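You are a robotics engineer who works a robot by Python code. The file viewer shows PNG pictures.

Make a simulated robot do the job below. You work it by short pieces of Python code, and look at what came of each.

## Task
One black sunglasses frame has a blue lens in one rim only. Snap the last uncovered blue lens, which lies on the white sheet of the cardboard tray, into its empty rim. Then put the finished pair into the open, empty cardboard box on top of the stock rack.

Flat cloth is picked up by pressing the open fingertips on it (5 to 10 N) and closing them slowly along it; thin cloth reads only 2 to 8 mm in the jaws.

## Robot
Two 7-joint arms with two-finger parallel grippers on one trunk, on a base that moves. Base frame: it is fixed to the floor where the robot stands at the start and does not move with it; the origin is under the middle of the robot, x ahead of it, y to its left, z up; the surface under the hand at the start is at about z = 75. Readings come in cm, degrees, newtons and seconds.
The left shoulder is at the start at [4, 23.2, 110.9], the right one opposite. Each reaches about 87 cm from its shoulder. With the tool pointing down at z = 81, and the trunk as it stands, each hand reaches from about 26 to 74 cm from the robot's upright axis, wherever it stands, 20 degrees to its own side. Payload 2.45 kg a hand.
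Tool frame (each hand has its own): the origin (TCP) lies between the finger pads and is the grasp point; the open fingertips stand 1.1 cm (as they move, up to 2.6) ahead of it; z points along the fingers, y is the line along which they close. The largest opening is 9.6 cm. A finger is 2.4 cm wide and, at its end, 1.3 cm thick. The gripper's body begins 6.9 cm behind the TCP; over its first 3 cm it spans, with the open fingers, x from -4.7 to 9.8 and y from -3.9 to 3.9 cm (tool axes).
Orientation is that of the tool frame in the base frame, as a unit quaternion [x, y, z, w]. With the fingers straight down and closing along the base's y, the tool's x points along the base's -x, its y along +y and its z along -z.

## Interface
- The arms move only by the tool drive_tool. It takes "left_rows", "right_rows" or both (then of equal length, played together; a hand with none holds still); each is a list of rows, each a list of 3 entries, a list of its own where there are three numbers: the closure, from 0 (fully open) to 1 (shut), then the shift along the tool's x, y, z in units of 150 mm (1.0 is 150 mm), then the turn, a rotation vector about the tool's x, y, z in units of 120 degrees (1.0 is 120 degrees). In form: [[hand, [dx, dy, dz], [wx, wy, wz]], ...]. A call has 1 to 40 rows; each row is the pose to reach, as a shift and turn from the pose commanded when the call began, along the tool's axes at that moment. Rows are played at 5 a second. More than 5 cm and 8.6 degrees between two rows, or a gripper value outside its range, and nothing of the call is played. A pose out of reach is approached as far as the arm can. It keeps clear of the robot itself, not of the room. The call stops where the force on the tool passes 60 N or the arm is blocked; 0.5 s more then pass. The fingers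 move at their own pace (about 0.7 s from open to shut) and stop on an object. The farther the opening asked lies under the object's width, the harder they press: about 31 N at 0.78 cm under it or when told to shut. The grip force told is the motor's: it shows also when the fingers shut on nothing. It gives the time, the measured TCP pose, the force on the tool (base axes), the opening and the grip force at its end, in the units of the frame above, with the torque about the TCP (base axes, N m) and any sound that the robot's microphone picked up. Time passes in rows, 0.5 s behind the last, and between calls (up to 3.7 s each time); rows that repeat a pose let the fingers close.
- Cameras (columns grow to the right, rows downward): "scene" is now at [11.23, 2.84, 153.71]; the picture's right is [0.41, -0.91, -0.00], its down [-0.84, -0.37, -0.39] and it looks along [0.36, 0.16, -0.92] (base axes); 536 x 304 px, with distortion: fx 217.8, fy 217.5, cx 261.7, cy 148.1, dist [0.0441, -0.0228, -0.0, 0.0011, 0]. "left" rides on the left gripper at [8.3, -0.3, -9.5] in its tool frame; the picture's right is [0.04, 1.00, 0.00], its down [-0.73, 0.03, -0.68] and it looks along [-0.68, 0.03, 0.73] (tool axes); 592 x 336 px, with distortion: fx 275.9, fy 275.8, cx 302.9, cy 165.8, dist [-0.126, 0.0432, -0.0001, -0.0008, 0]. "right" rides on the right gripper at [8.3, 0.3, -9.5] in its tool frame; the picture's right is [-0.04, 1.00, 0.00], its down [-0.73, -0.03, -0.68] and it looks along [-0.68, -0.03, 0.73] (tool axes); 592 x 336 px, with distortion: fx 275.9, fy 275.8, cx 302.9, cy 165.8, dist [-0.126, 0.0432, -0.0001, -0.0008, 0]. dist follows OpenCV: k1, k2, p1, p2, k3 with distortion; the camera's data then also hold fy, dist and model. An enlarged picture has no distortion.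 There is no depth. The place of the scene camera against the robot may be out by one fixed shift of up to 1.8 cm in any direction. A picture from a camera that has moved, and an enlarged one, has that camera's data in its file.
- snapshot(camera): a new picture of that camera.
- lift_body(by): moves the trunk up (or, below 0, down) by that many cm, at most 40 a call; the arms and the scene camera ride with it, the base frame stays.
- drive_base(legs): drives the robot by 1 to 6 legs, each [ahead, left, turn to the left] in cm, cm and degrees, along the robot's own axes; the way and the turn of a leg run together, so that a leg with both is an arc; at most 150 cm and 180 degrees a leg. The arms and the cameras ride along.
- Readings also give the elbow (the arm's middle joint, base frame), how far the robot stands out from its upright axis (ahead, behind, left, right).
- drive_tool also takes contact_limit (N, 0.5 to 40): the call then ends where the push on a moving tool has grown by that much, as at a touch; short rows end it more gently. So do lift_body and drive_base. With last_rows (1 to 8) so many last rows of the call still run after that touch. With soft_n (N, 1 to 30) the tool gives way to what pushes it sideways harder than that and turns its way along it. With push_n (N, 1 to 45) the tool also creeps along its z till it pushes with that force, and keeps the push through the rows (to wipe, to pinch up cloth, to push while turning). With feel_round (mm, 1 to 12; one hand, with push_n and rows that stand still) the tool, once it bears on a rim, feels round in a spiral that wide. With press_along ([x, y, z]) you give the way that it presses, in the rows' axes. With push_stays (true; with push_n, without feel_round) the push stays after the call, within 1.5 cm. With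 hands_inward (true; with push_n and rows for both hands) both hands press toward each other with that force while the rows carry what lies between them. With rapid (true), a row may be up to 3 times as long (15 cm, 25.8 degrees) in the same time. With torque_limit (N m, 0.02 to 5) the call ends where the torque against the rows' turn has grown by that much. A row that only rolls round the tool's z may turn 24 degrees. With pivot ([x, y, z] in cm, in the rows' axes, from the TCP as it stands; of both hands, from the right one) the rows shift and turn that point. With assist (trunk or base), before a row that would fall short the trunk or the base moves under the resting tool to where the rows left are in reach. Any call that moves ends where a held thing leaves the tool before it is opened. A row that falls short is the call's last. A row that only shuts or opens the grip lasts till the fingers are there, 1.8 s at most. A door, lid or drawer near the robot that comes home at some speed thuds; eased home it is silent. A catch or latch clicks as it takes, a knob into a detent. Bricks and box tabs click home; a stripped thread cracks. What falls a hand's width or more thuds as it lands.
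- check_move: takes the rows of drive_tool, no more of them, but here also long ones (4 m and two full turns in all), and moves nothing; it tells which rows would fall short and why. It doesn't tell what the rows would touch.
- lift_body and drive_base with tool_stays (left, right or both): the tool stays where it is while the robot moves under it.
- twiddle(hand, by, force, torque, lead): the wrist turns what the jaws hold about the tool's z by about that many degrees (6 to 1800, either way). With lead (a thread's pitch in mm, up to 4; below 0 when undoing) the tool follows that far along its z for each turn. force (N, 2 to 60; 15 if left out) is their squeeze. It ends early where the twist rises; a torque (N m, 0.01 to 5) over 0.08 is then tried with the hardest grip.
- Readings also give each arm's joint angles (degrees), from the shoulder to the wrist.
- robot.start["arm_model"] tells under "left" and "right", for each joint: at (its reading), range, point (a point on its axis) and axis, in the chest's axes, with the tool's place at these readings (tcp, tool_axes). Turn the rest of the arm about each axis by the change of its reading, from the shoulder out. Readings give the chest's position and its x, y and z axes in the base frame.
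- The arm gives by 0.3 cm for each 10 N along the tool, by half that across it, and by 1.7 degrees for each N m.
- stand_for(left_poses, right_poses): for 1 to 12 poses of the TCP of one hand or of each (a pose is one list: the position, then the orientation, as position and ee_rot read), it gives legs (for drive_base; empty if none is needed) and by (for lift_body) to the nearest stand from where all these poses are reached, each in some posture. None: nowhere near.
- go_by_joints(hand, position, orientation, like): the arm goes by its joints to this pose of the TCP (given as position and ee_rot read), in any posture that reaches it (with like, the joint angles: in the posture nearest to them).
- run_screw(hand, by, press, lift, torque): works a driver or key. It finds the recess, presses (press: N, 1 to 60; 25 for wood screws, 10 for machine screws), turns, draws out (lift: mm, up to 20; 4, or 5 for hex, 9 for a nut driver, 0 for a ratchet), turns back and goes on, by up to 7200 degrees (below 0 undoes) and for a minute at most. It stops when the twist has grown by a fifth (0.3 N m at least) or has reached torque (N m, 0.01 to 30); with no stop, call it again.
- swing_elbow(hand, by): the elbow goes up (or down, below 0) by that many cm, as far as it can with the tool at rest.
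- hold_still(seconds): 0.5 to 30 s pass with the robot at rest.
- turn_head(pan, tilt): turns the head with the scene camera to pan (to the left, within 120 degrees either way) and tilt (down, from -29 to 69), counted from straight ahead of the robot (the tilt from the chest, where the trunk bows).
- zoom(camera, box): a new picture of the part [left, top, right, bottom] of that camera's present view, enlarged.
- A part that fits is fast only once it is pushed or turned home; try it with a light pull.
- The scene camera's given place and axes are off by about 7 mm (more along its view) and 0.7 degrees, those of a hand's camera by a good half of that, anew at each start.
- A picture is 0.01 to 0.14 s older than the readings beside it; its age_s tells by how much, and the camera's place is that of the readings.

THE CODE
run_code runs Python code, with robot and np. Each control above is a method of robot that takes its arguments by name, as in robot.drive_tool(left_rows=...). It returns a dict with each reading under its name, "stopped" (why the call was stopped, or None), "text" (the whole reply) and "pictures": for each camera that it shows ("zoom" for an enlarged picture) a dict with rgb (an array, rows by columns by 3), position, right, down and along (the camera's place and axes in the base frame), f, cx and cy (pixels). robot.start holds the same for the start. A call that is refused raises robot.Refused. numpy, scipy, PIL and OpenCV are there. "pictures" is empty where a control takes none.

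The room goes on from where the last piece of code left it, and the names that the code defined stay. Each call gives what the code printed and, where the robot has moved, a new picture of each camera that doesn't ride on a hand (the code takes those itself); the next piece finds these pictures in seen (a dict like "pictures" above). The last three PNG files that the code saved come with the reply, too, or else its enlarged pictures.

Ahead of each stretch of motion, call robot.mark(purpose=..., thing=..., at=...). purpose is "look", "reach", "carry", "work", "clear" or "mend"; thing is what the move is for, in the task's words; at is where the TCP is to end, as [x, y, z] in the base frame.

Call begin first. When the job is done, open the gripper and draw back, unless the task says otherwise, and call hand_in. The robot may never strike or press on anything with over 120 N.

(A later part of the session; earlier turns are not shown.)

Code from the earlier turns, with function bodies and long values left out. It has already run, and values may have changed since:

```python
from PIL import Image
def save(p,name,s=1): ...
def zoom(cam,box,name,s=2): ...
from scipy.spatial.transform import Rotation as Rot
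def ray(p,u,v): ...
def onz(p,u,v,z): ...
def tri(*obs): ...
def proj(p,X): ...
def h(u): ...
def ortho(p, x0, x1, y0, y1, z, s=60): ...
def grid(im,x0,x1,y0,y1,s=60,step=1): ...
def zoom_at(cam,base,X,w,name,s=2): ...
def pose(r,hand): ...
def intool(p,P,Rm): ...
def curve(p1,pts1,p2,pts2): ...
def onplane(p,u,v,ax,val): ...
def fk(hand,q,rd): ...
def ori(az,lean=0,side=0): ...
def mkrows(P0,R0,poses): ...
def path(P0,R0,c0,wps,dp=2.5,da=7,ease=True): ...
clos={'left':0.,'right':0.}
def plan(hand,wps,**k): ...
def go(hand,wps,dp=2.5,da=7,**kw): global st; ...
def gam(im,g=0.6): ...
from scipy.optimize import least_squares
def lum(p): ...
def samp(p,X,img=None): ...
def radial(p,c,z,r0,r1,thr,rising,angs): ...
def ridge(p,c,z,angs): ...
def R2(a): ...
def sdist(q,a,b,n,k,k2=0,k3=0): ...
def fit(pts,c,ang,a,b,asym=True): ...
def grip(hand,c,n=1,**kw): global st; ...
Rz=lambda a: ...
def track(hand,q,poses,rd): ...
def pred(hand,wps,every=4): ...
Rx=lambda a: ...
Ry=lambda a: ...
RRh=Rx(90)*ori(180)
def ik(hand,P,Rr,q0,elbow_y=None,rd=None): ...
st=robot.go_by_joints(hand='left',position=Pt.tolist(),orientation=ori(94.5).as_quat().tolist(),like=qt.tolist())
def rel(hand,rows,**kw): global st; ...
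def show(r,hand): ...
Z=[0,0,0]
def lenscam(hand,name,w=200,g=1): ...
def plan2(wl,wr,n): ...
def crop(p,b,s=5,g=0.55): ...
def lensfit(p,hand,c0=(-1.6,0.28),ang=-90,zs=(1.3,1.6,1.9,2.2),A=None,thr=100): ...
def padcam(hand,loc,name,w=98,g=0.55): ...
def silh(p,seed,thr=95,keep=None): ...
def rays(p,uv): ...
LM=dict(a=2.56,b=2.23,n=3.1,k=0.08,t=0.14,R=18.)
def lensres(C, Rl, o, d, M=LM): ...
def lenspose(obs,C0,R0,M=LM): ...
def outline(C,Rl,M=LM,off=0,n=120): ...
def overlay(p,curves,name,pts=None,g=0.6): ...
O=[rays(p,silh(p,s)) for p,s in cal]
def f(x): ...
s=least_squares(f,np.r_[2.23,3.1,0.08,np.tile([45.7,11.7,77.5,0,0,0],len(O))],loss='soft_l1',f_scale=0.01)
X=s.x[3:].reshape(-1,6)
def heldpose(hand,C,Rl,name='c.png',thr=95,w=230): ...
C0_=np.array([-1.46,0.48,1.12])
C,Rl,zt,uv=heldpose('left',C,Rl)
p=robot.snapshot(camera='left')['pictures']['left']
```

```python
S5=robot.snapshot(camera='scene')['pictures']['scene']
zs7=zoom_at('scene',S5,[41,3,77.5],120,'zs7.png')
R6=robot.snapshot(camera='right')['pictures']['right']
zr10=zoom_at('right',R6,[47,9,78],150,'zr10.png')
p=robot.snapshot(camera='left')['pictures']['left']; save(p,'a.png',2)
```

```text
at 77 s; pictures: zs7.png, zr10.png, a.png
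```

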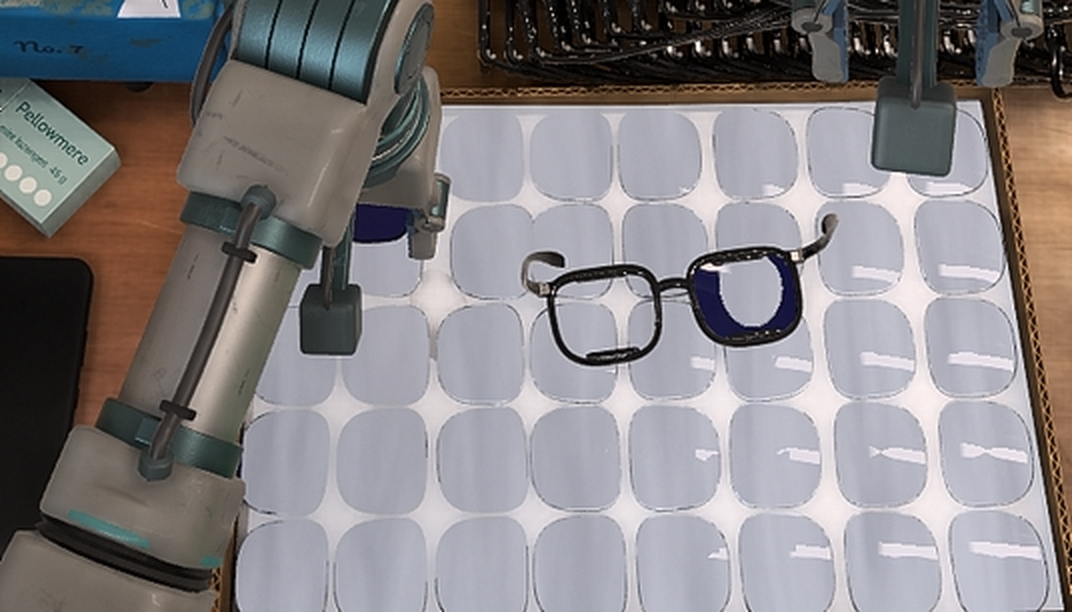

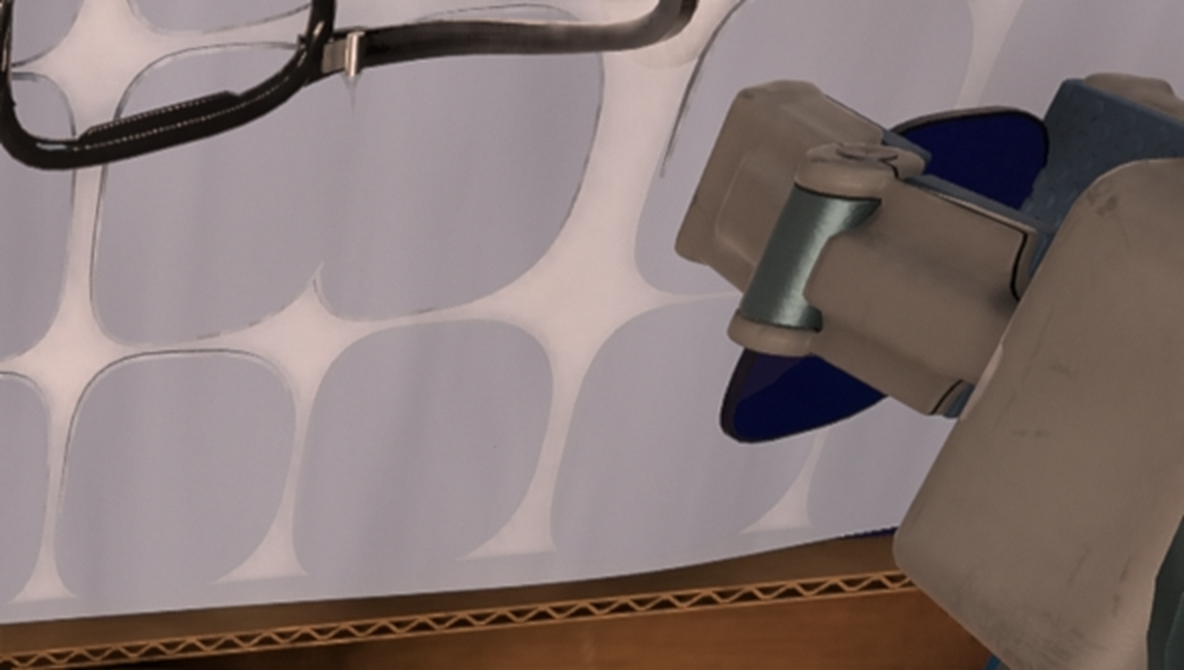

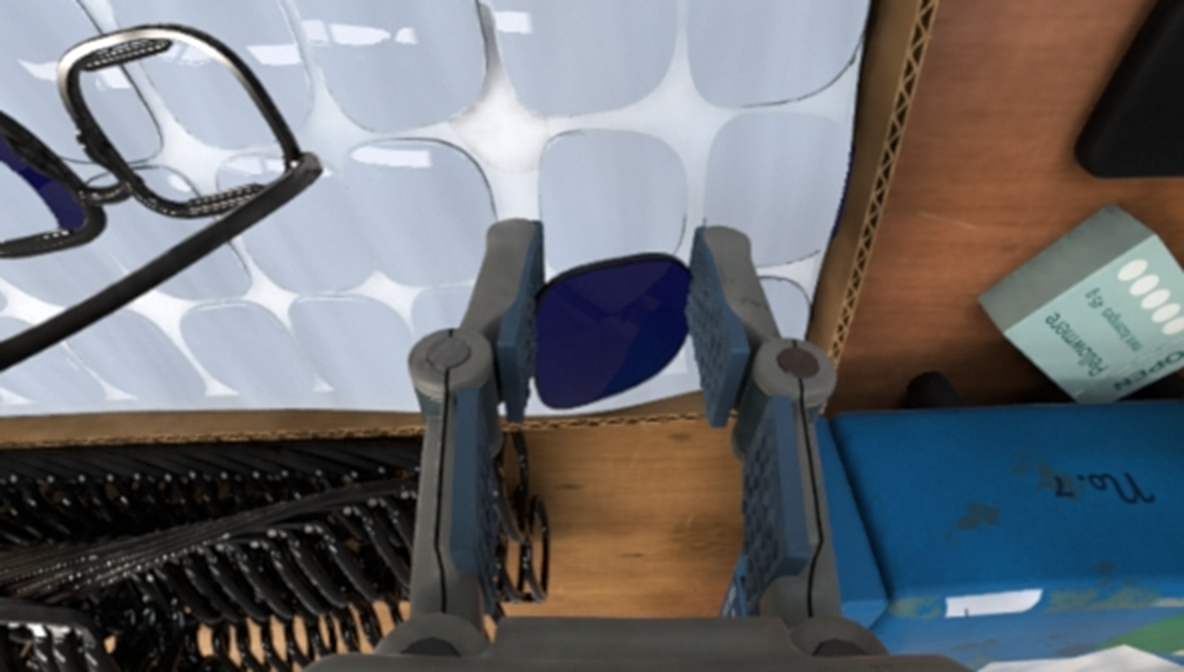

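```python
CL,RlL=C.copy(),Rl
RLh=Rx(-67)*ori(180); HL=np.array([44.4,1.6,106.])
Cw=HL+RLh.apply(CL-[0,0.28,0]); print(Cw,(RLh*RlL).as_matrix())
HR=Cw+[1.25,-5.5,0]
rows=plan2([([44.3,12,88],Rx(-10)*ori(180),.643),([44.4,9,99],Rx(-42)*ori(180),.643),(HL,RLh,.643)],[([46,-10,107],Rx(60)*ori(180),.45),(HR,RRh,.42)],18)
print(robot.check_move(**rows)['text'])
st=robot.drive_tool(**rows); clos['right']=.42; show(st,'left'); show(st,'right')
pl=robot.snapshot(camera='left')['pictures']['left']; pr=robot.snapshot(camera='right')['pictures']['right']; ps=robot.snapshot(camera='scene')['pictures']['scene']
hl=zoom_at('left',pl,Cw,260,'a.png'); hr=zoom_at('right',pr,Cw+[0,-1.5,0],260,'b.png'); hs=zoom_at('scene',ps,Cw+[0,-1,0],60,'c.png')
```

```text
[ 45.85   0.71 105.71] [[ 0.03  0.99  0.1 ]
 [ 0.   -0.1   1.  ]
 [ 1.   -0.03 -0.01]]
every row is in reach
stopped: None t 81.3 {'position': [44.49, 1.66, 106.05], 'ee_rot': [0.001, 0.832, -0.554, -0.005], 'wrist_force': [1.0, 0.2, 0.2], 'torque': [0.04, -0.01, -0.02], 'finger_gap': 3.73, 'grasp_force': 9.5, 'joint angles': [19.6, 4.7, -8.1, 104.1, 73.9, -93.9, 34.0], 'elbow': [16.11, 25.61, 99.85]} {}
stopped: None t 81.3 {'position': [47.09, -4.74, 105.76], 'ee_rot': [0.001, 0.705, 0.709, -0.001], 'wrist_force': [0.3, -0.1, 0.4], 'torque': [0.0, -0.02, 0.01], 'finger_gap': 5.39, 'grasp_force': 0.0, 'joint angles': [26.0, 28.9, -32.3, 89.1, -56.2, 62.5, -172.2], 'elbow': [18.03, -38.46, 104.57]} {}
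at 81 s; pictures: scene, a.png, b.png, c.png
```

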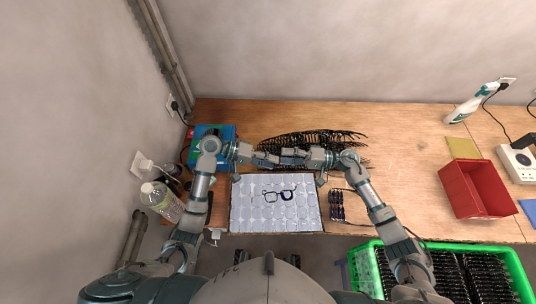

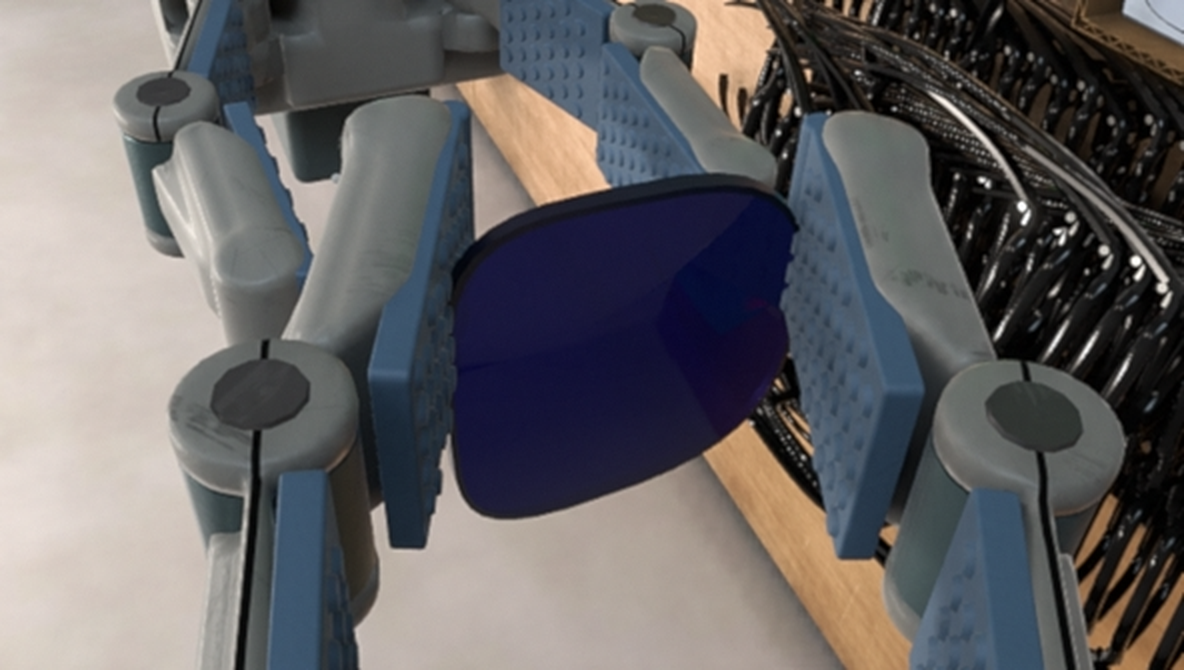

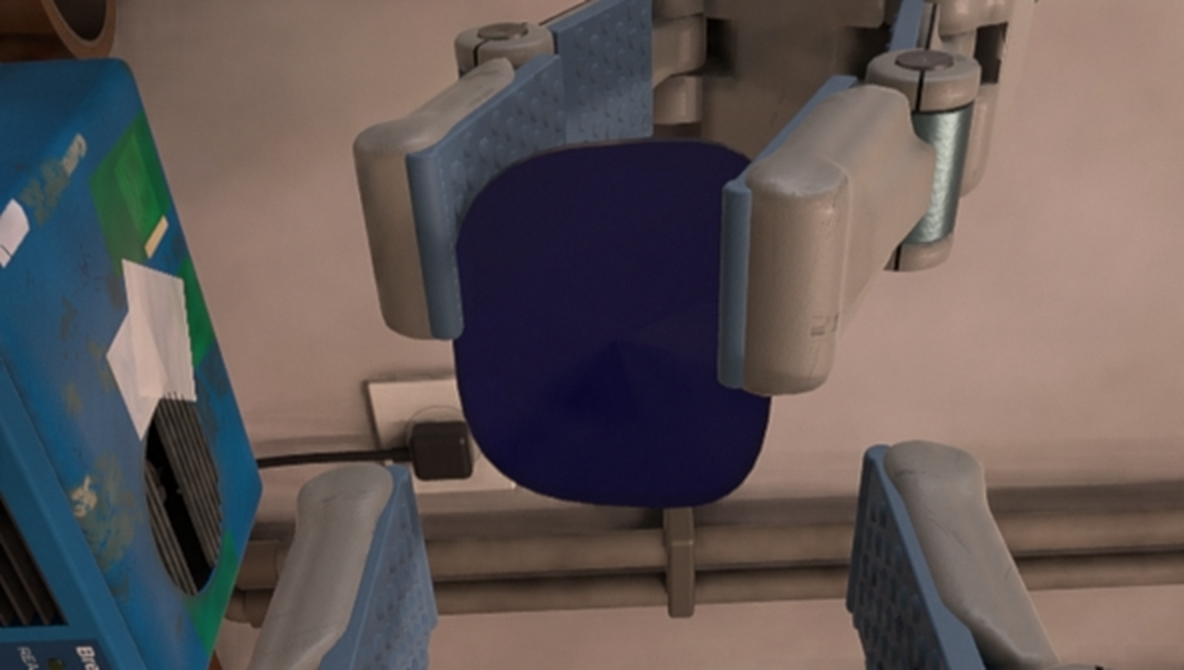

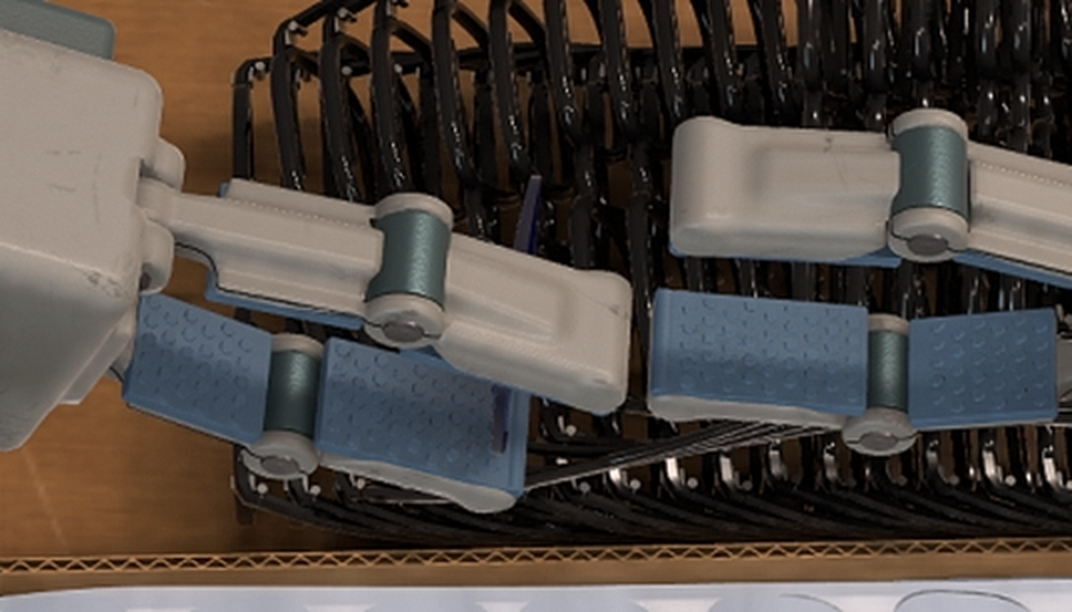

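```python
PR,RR=pose(st,'right'); hrt=intool(hr,PR,RR)
print('R tips (tool)',onplane(hrt,h(408),h(470),0,1.2),onplane(hrt,h(866),h(450),0,1.2),onplane(hrt,h(436),h(622),0,-1.2),onplane(hrt,h(847),h(607),0,-1.2))
print('scene: R top tip',onplane(hs,h(670),h(250),2,108.55),'R bottom tip',onplane(hs,h(654),h(292),2,103.0),onplane(hs,h(649),h(392),2,103.0))
print('scene: lens far',onplane(hs,h(534),h(178),2,107.2),onplane(hs,h(523),h(248),2,107.9),'lens near bottom',onplane(hs,h(498),h(445),2,103.8),onplane(hs,h(501),h(392),2,103.5))
print('scene: L bottom tip',onplane(hs,h(529),h(392),2,103.4),onplane(hs,h(522),h(490),2,103.4),'L top tip',onplane(hs,h(614),h(413),2,107.0),onplane(hs,h(628),h(275),2,108.0))
yb=onplane(hs,h(529),h(392),2,103.4)[1]-onplane(hs,h(654),h(292),2,103.0)[1]; yt=onplane(hs,h(614),h(413),2,107.0)[1]-onplane(hs,h(670),h(250),2,108.55)[1]
zt0=onplane(hrt,h(408),h(470),0,1.2)[2]; print(yb,yt,zt0)
print('L tips in R tool',onplane(hrt,h(455),h(338),2,zt0+yb),onplane(hrt,h(425),h(153),2,zt0+yb),onplane(hrt,h(728),h(386),2,zt0+yt),onplane(hrt,h(733),h(184),2,zt0+yt))
uvr=silh(hr,(300,160),60); Cr,Rr_,e=lenspose([rays(hrt,uvr)],RR.inv().apply(Cw-PR),RR.inv()*RLh*RlL); print(Cr,Rr_.as_matrix(),e,len(uvr)); overlay(hrt,[outline(Cr,Rr_)],'b.png',uvr)
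```

```text
R tips (tool) [ 1.2  -2.09  1.44] [1.2  2.93 1.57] [-1.2  -2.12  1.71] [-1.2   3.01  1.79]
scene: R top tip [ 45.75  -2.78 108.55] R bottom tip [ 47.93  -2.76 103.  ] [ 45.54  -2.76 103.  ]
scene: lens far [ 47.98  -0.03 107.2 ] [ 45.92   0.1  107.9 ] lens near bottom [ 43.62   0.29 103.8 ] [ 45.    0.3 103.5]
scene: L bottom tip [ 45.11  -0.27 103.4 ] [ 42.84  -0.27 103.4 ] L top tip [ 42.87  -1.92 107.  ] [ 45.43  -2.   108.  ]
2.490837824321377 0.8603444768998894 1.444183713223456
L tips in R tool [ 1.5  -1.76  3.94] [ 3.7  -1.83  3.94] [1.62 1.47 2.3 ] [3.84 1.43 2.3 ]
[ 0.1  -0.24  6.73] [[ 0.11 -0.94 -0.31]
 [ 0.9  -0.03  0.43]
 [-0.41 -0.33  0.85]] 0.028577095953882945 105
at 81 s; pictures: b.png
```

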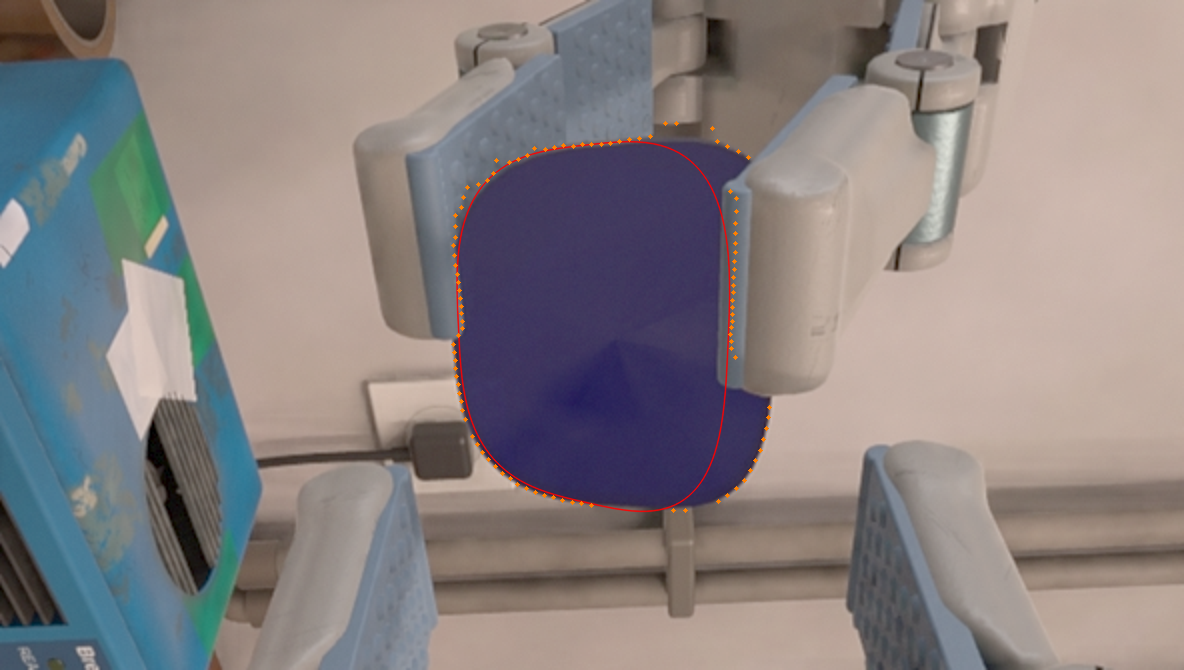

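```python
k=~(((uvr[:,0]*2>640)&(uvr[:,1]*2<400))|((uvr[:,0]*2<470)&(uvr[:,1]*2<345)&(uvr[:,1]*2>235)))
Cr,Rr_,e=lenspose([rays(hrt,uvr[k])],RR.inv().apply(Cw-PR),RR.inv()*RLh*RlL); print(Cr,Rr_.as_matrix(),e); overlay(hrt,[outline(Cr,Rr_)],'b.png',uvr[k])
print(onplane(hrt,h(454),h(350),2,4.5),onplane(hrt,h(772),h(400),2,4.3))
```

```text
[0.57 0.15 5.55] [[ 0.01 -1.   -0.06]
 [ 0.99  0.    0.11]
 [-0.11 -0.06  0.99]] 0.006436665366838677
[ 1.05 -1.88  4.5 ] [0.29 2.25 4.3 ]
at 81 s; pictures: b.png
```

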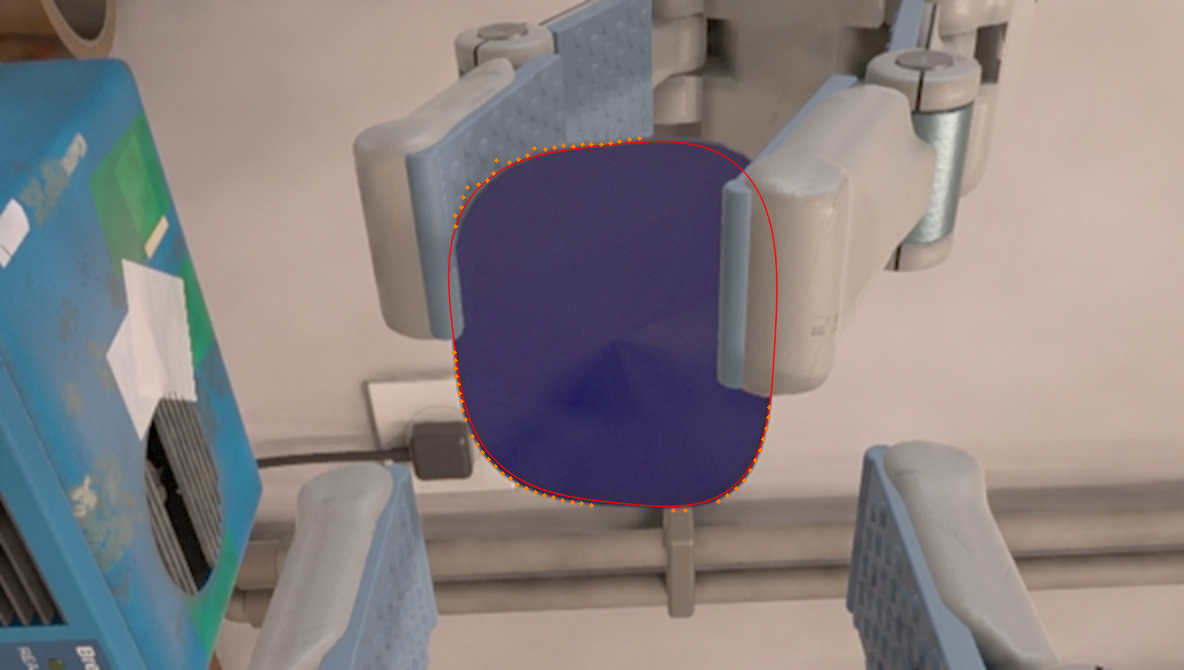

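```python
Pt=PR+[-0.12,3.05,-0.34]
robot.mark(purpose='reach',thing='blue lens, from its hollow side',at=Pt.tolist())
go('right',[(PR+[-0.05,0.8,-0.3],Rx(1.5)*RR,.42),(Pt,Rx(2)*RR,.42)],dp=0.7,da=2,contact_limit=4)
pl=robot.snapshot(camera='left')['pictures']['left']; pr=robot.snapshot(camera='right')['pictures']['right']; ps=robot.snapshot(camera='scene')['pictures']['scene']
hl=zoom_at('left',pl,Cw,240,'a.png'); hr=zoom_at('right',pr,Cw+[0.5,0,0],220,'b.png'); hs=zoom_at('scene',ps,Cw+[0.5,-0.7,0],40,'c.png')
```

```text
stopped: None t 83.0 {'position': [46.92, -1.73, 105.27], 'ee_rot': [0.0, 0.693, 0.721, 0.001], 'wrist_force': [0.5, 0.2, 0.3], 'torque': [-0.01, 0.0, 0.0], 'finger_gap': 5.39, 'grasp_force': 0.0, 'joint angles': [24.6, 23.4, -30.7, 88.0, -59.9, 62.7, -172.3], 'elbow': [17.32, -35.25, 102.8]} {}
at 83 s; pictures: scene, a.png, b.png, c.png
```

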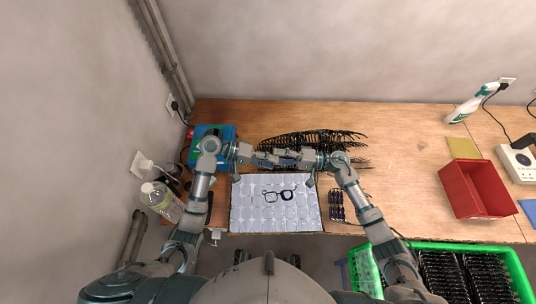

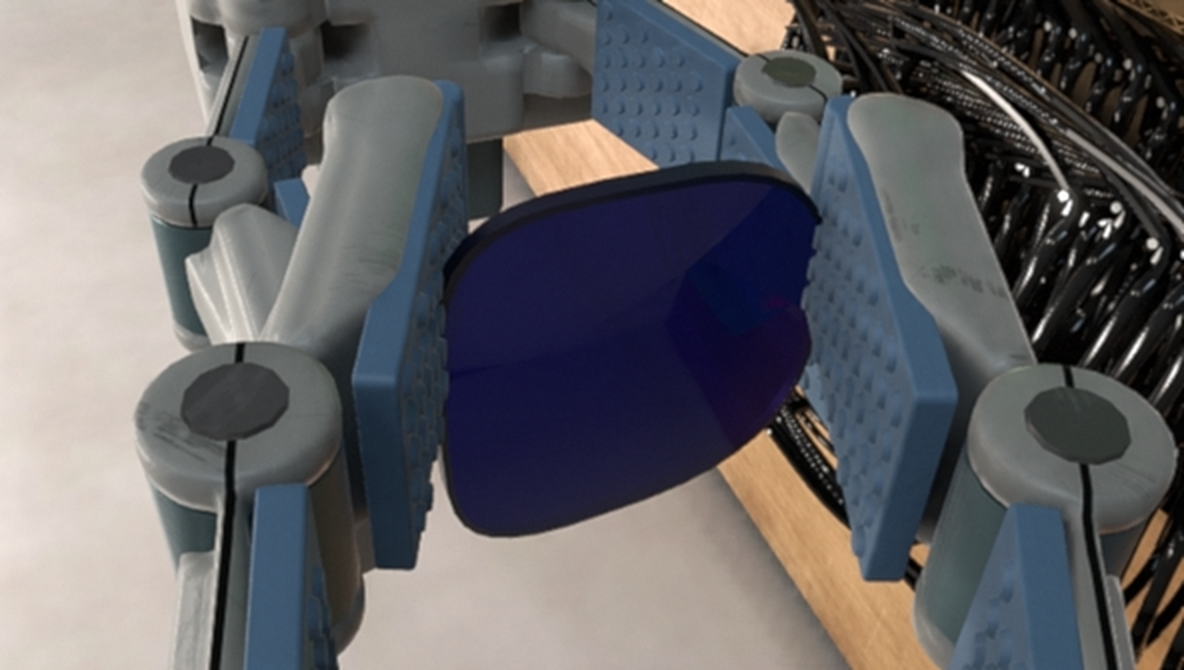

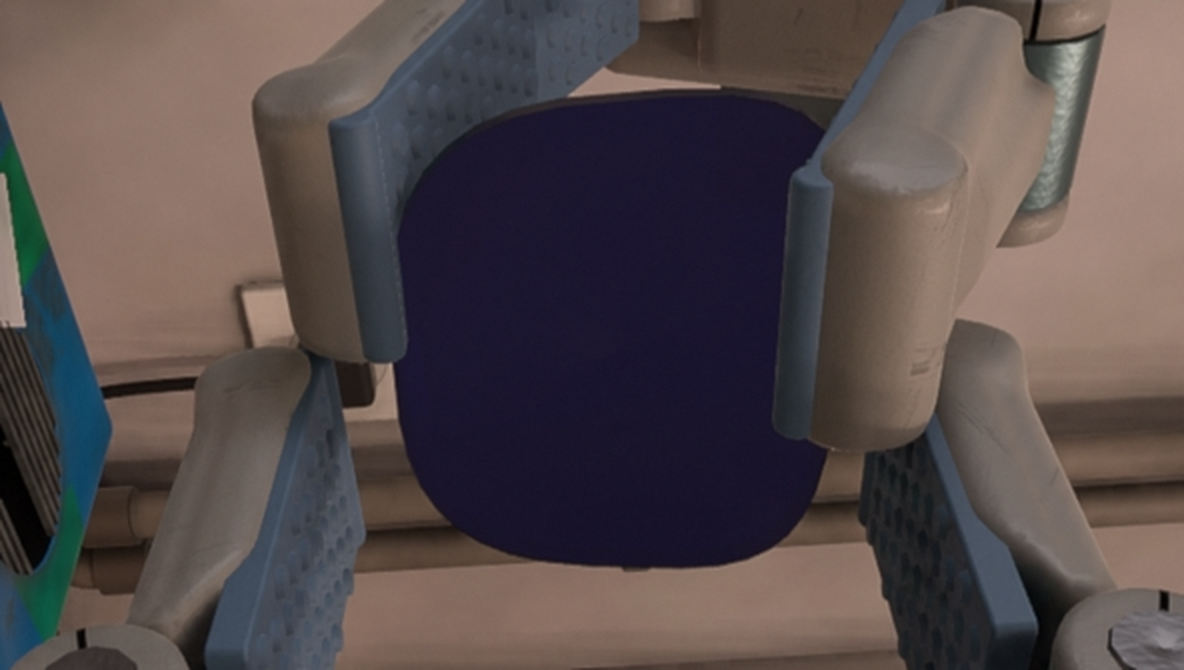

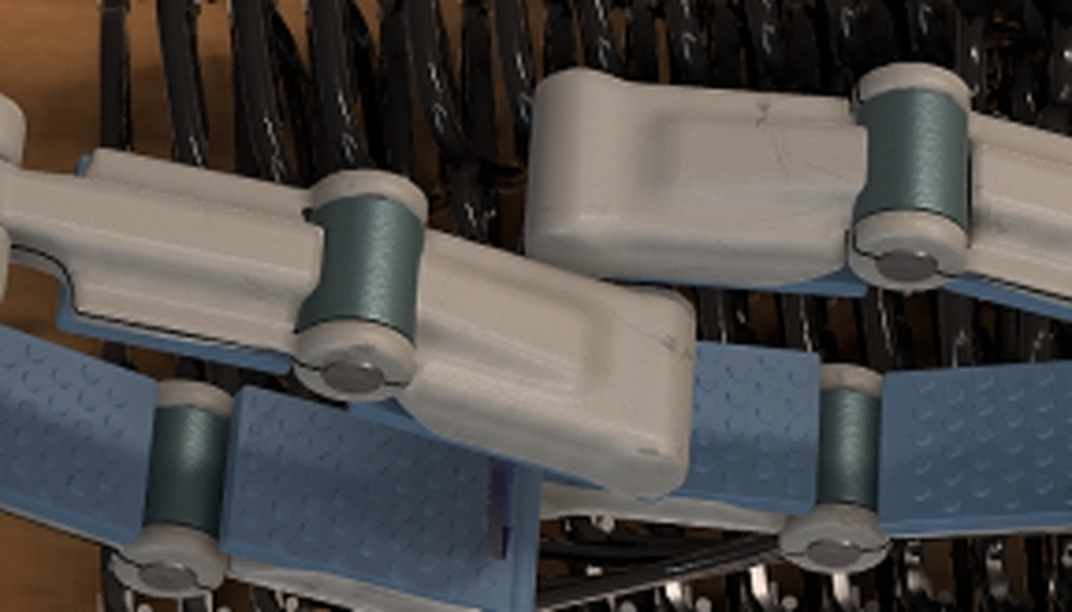

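```python
print(onplane(hs,h(524),h(250),2,108.3),onplane(hs,h(497),h(500),2,103.6))
rel('right',[(0.48,[0,0,0.06],Z),(0.54,[0,0,0.1],Z),(0.59,[0,0,0.1],Z)]); show(st,'left')
pl=robot.snapshot(camera='left')['pictures']['left']; pr=robot.snapshot(camera='right')['pictures']['right']; ps=robot.snapshot(camera='scene')['pictures']['scene']
hl=zoom_at('left',pl,Cw,240,'a.png'); hr=zoom_at('right',pr,Cw+[0.5,0,0],220,'b.png'); hs=zoom_at('scene',ps,Cw+[0.5,-0.7,0],40,'c.png')
```

```text
[ 45.7    0.25 108.3 ] [ 44.45   0.35 103.6 ]
stopped: None t 83.8 {'position': [46.94, -1.54, 105.33], 'ee_rot': [0.001, 0.692, 0.722, -0.001], 'wrist_force': [-0.7, -0.6, 2.1], 'torque': [0.03, 0.01, 0.0], 'finger_gap': 4.08, 'grasp_force': 4.0, 'joint angles': [24.6, 23.3, -30.7, 87.9, -59.9, 62.6, -172.2], 'elbow': [17.32, -35.25, 102.8]} {}
stopped: None t 83.8 {'position': [44.5, 1.73, 105.88], 'ee_rot': [-0.001, 0.833, -0.554, -0.005], 'wrist_force': [0.1, 1.8, -1.3], 'torque': [0.02, 0.05, 0.06], 'finger_gap': 3.73, 'grasp_force': 8.9, 'joint angles': [19.6, 4.7, -8.1, 104.0, 73.8, -93.9, 34.0], 'elbow': [16.11, 25.61, 99.85]} {}
at 84 s; pictures: scene, a.png, b.png, c.png
```

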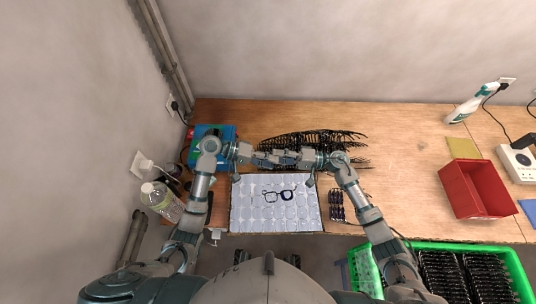

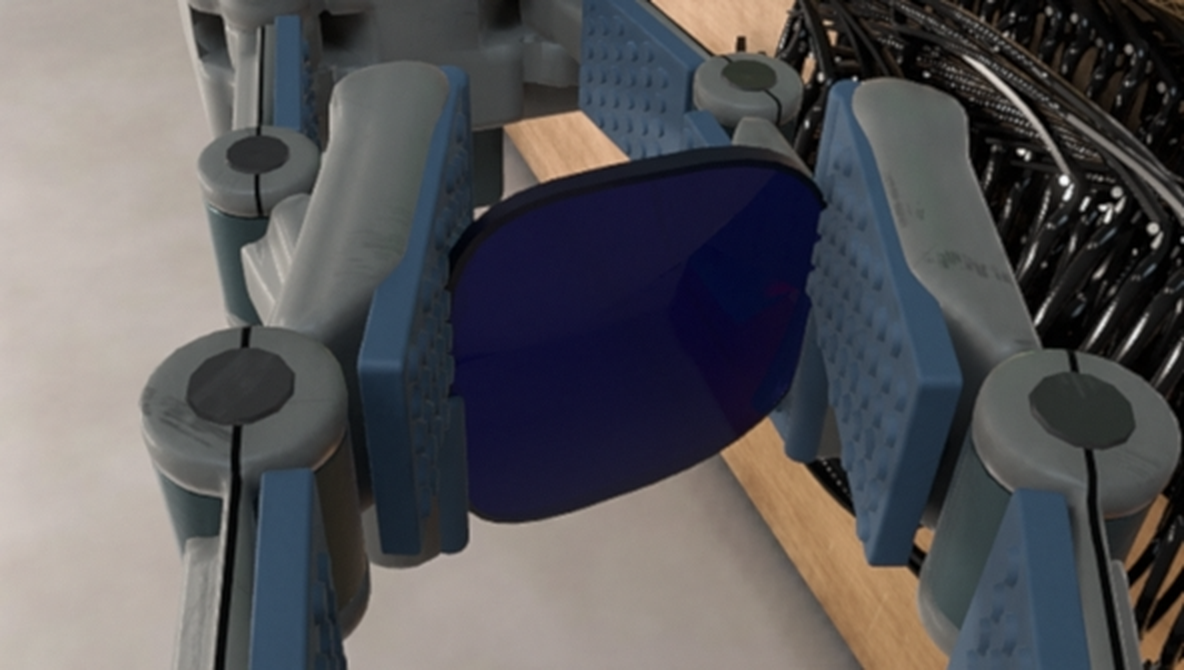

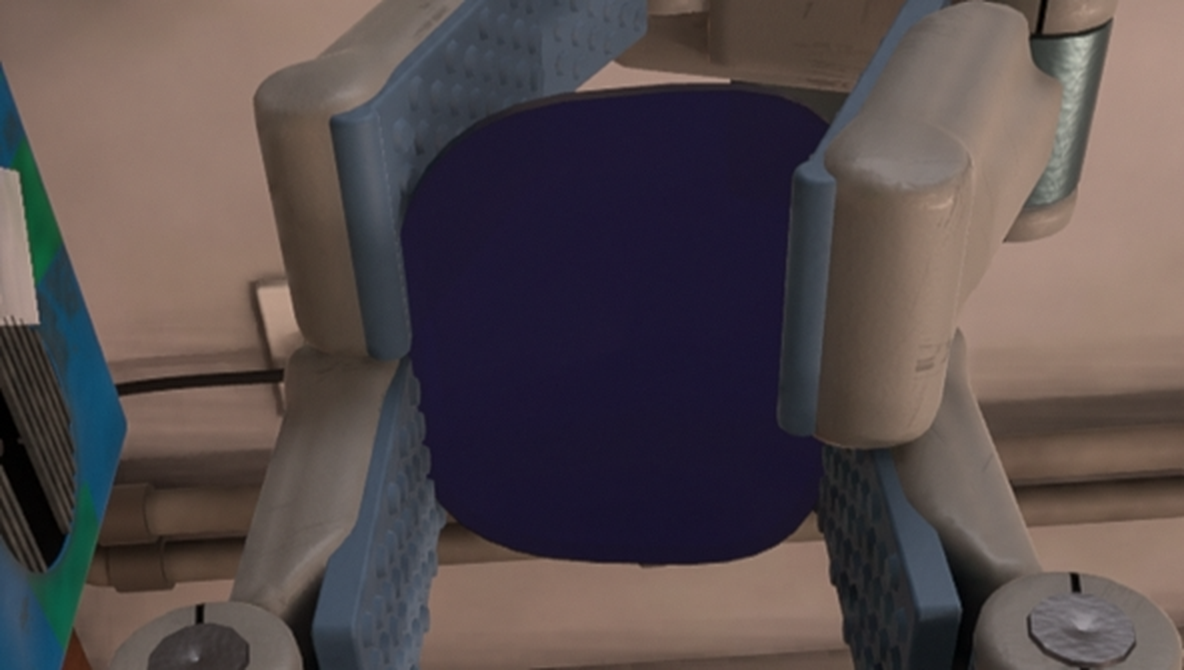

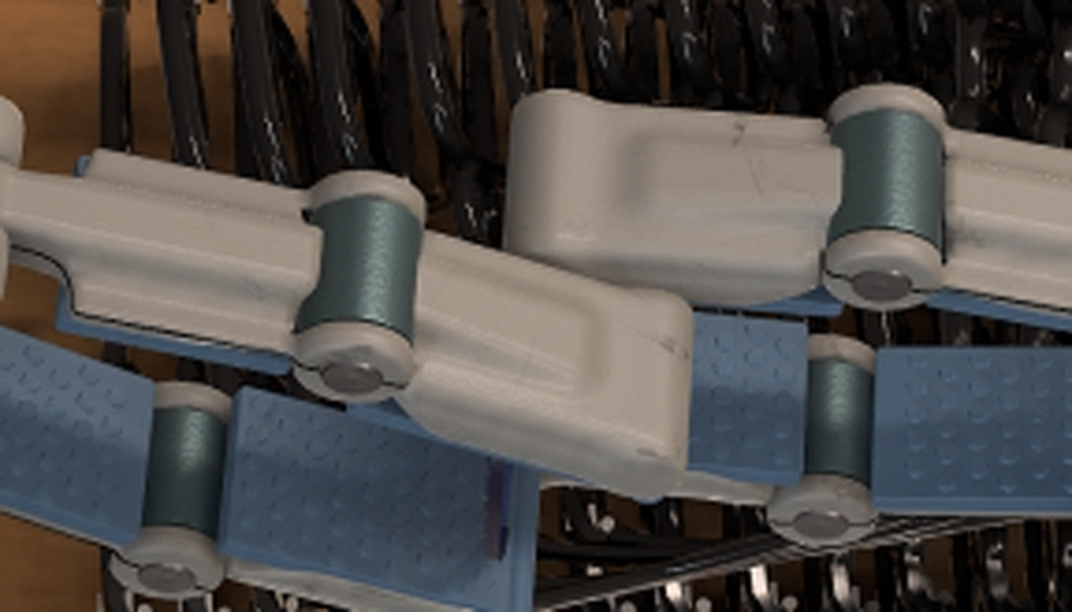

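```python
rel('right',[(0.623,[0,0.05,0],Z)]); show(st,'left')
if st['right_grasp_force']>7 and st['right_finger_gap']>3.85:
    robot.mark(purpose='clear',thing='blue lens (left hand lets go)',at=[44,20,96])
    rel('left',[(0.55,Z,Z),(0.42,Z,Z),(0.36,[0.1,0,-0.5],Z),(0.36,[0.3,0,-2],Z),(0.36,[0.5,0,-4],Z)]); show(st,'right')
pl=robot.snapshot(camera='left')['pictures']['left']; pr=robot.snapshot(camera='right')['pictures']['right']; ps=robot.snapshot(camera='scene')['pictures']['scene']
hl=zoom_at('left',pl,Cw+[0.5,0,0],170,'a.png'); hr=zoom_at('right',pr,Cw+[0,0,0],200,'b.png'); hs=zoom_at('scene',ps,Cw+[0.5,-0.7,0],40,'c.png')
```

```text
stopped: None t 84.4 {'position': [47.0, -1.57, 105.45], 'ee_rot': [0.0, 0.695, 0.719, -0.002], 'wrist_force': [-1.2, 0.0, 1.2], 'torque': [0.01, 0.02, 0.02], 'finger_gap': 4.03, 'grasp_force': 13.4, 'joint angles': [24.9, 23.5, -30.9, 88.2, -60.2, 62.5, -171.7], 'elbow': [17.94, -35.61, 103.18]} {}
stopped: None t 84.4 {'position': [44.51, 1.74, 105.92], 'ee_rot': [-0.001, 0.832, -0.554, -0.005], 'wrist_force': [0.6, 1.5, -0.8], 'torque': [0.03, 0.05, 0.05], 'finger_gap': 3.73, 'grasp_force': 8.8, 'joint angles': [19.6, 4.7, -8.1, 104.1, 73.9, -93.9, 34.0], 'elbow': [16.11, 25.61, 99.85]} {}
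stopped: None t 86.3 {'position': [43.94, 5.3, 107.61], 'ee_rot': [0.001, 0.833, -0.554, -0.002], 'wrist_force': [-0.2, 0.0, -0.6], 'torque': [0.0, -0.01, 0.03], 'finger_gap': 6.13, 'grasp_force': 0.1, 'joint angles': [19.6, 8.0, -4.7, 106.9, 77.9, -96.8, 35.4], 'elbow': [16.25, 28.06, 99.99]} {}
stopped: None t 86.3 {'position': [47.0, -1.42, 105.42], 'ee_rot': [0.0, 0.695, 0.719, -0.001], 'wrist_force': [-1.2, -0.4, 0.2], 'torque': [-0.05, -0.01, 0.02], 'finger_gap': 4.03, 'grasp_force': 14.2, 'joint angles': [24.9, 23.4, -31.0, 88.2, -60.2, 62.4, -171.6], 'elbow': [17.94, -35.61, 103.18]} {}
at 86 s; pictures: scene, a.png, b.png, c.png
```

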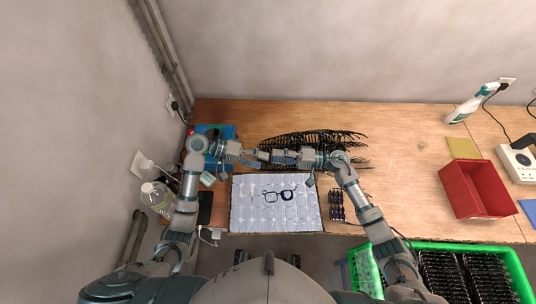

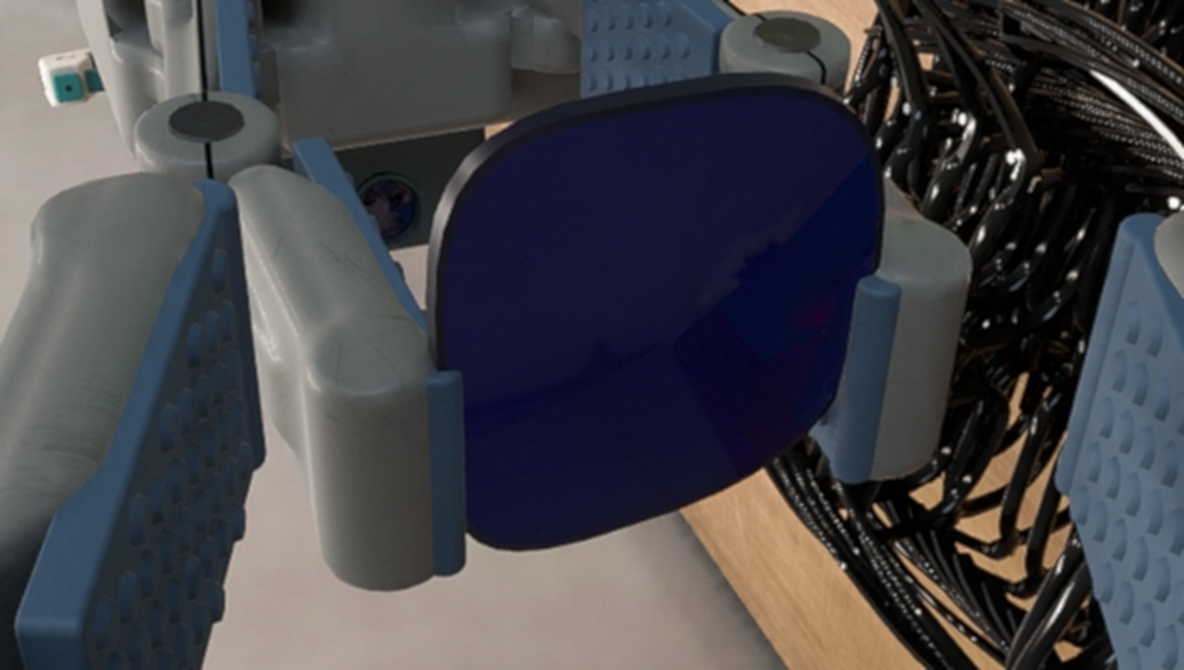

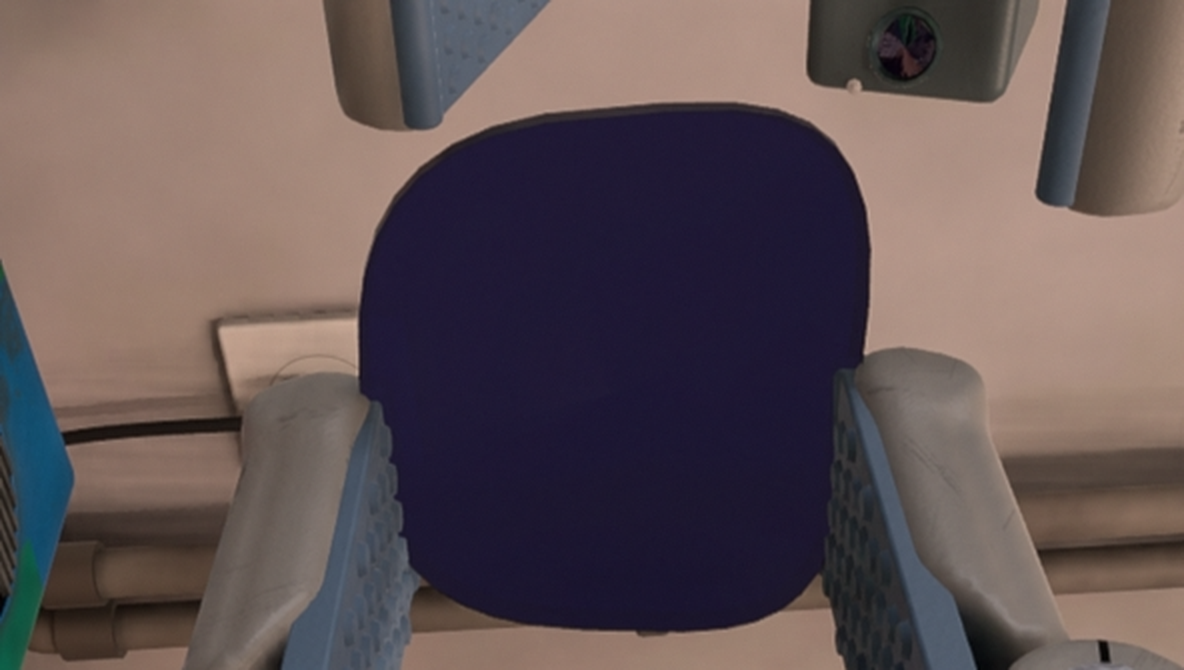

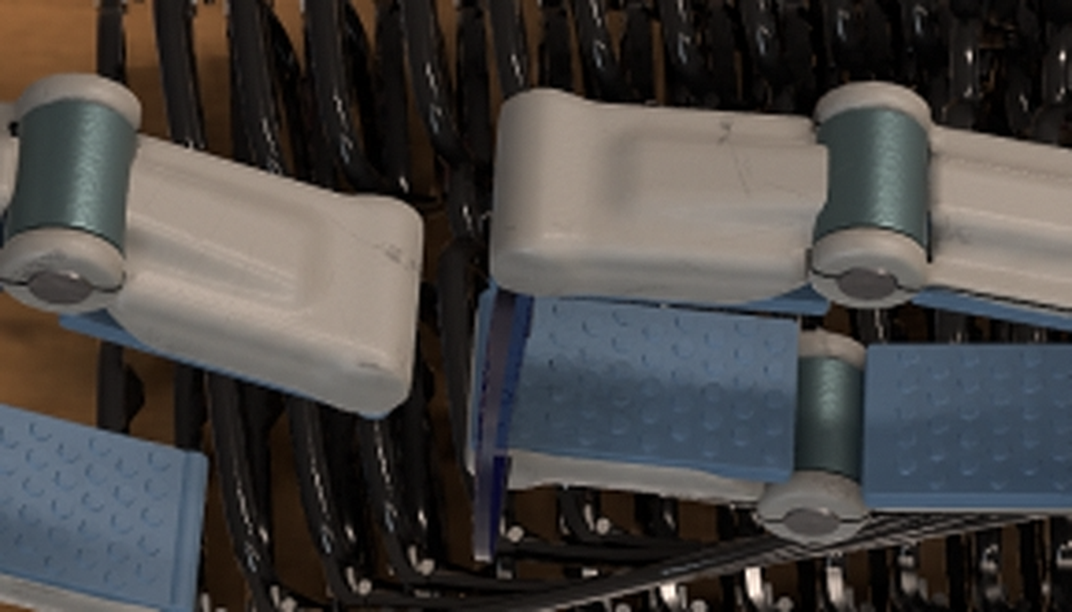

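```python
PR,RR=pose(st,'right'); hrt=intool(hr,PR,RR); hlt=intool(hl,PR,RR); hst=intool(hs,PR,RR); HO=(hrt,hlt,hst)
uvr=silh(hr,(305,180),75); k=~(((uvr[:,0]*2<430)&(uvr[:,1]*2>375)&(uvr[:,1]*2<590))|((uvr[:,0]*2>812)&(uvr[:,1]*2>352)&(uvr[:,1]*2<582))); uvr=uvr[k]
R0_=Rot.from_matrix([[0,-1,0],[1,0,0],[0,0,1]])
for M in (LM,dict(LM,t=0.22,R=18.),dict(LM,t=0.22,R=25.)):
    Cr,Rr_,e=lenspose([rays(hrt,uvr)],[1.2,0.4,1.6],Ry(-5)*R0_,M); print(Cr,np.degrees((Rr_*R0_.inv()).as_rotvec()),e)
print(onplane(hrt,h(380),h(402),0,1.2),onplane(hrt,h(837),h(370),0,1.2))
zs8=zoom_at('scene',ps,[41,-3,79],60,'zs8.png')
B=(35,47,-12,6); Image.fromarray(grid(gam(ortho(zs8,*B,77.6)),*B)).save('o1.png')
wl=[([41,14,102],Rx(-40)*ori(170),.36),([38,18,87],ori(150),.36)]
wr=[([46,-4,105],Rx(55)*ori(165),.623),([41.5,-3,99],ori(100,5),.623)]
pred('left',wl); pred('right',wr)
print(robot.check_move(**plan2(wl,wr,22))['text'])
```

```text
[0.45 0.42 2.4 ] [ 1.36 -2.54  1.98] 0.009928000101224679
[0.42 0.39 2.53] [ 4.12 -4.09  3.79] 0.008055500573405866
[0.41 0.39 2.52] [ 4.04 -4.14  3.84] 0.007597919748728911
[ 1.2  -1.51  1.3 ] [1.2  2.24 1.54]
[ 41.  14. 101.] [  19.   23.  -11.  114.   67. -105.   27.] [ 15.  36. 102.] 0.0
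[38. 18. 89.] [  19.   30.  -35.  111.   40. -104.   15.] [ 14.  39. 103.] 0.01
[38. 18. 87.] [  19.   30.  -39.  109.   36. -104.   14.] [ 14.  38. 103.] 0.0
[ 46.  -4. 105.] [  38.   36.  -44.  101.  -82.   62. -131.] [ 21. -42. 109.] 0.02
[ 45.  -4. 104.] [  46.   35.  -53.  111. -108.   73.  -80.] [ 24. -41. 112.] 0.02
[ 43.  -3. 101.] [  51.   25.  -60.  109. -120.   96.  -41.] [ 28. -36. 112.] 0.01
[42. -3. 99.] [  52.   20.  -63.  104. -121.  103.  -29.] [ 29. -33. 112.] 0.0
every row is in reach
at 86 s; pictures: scene, zs8.png, o1.png
```

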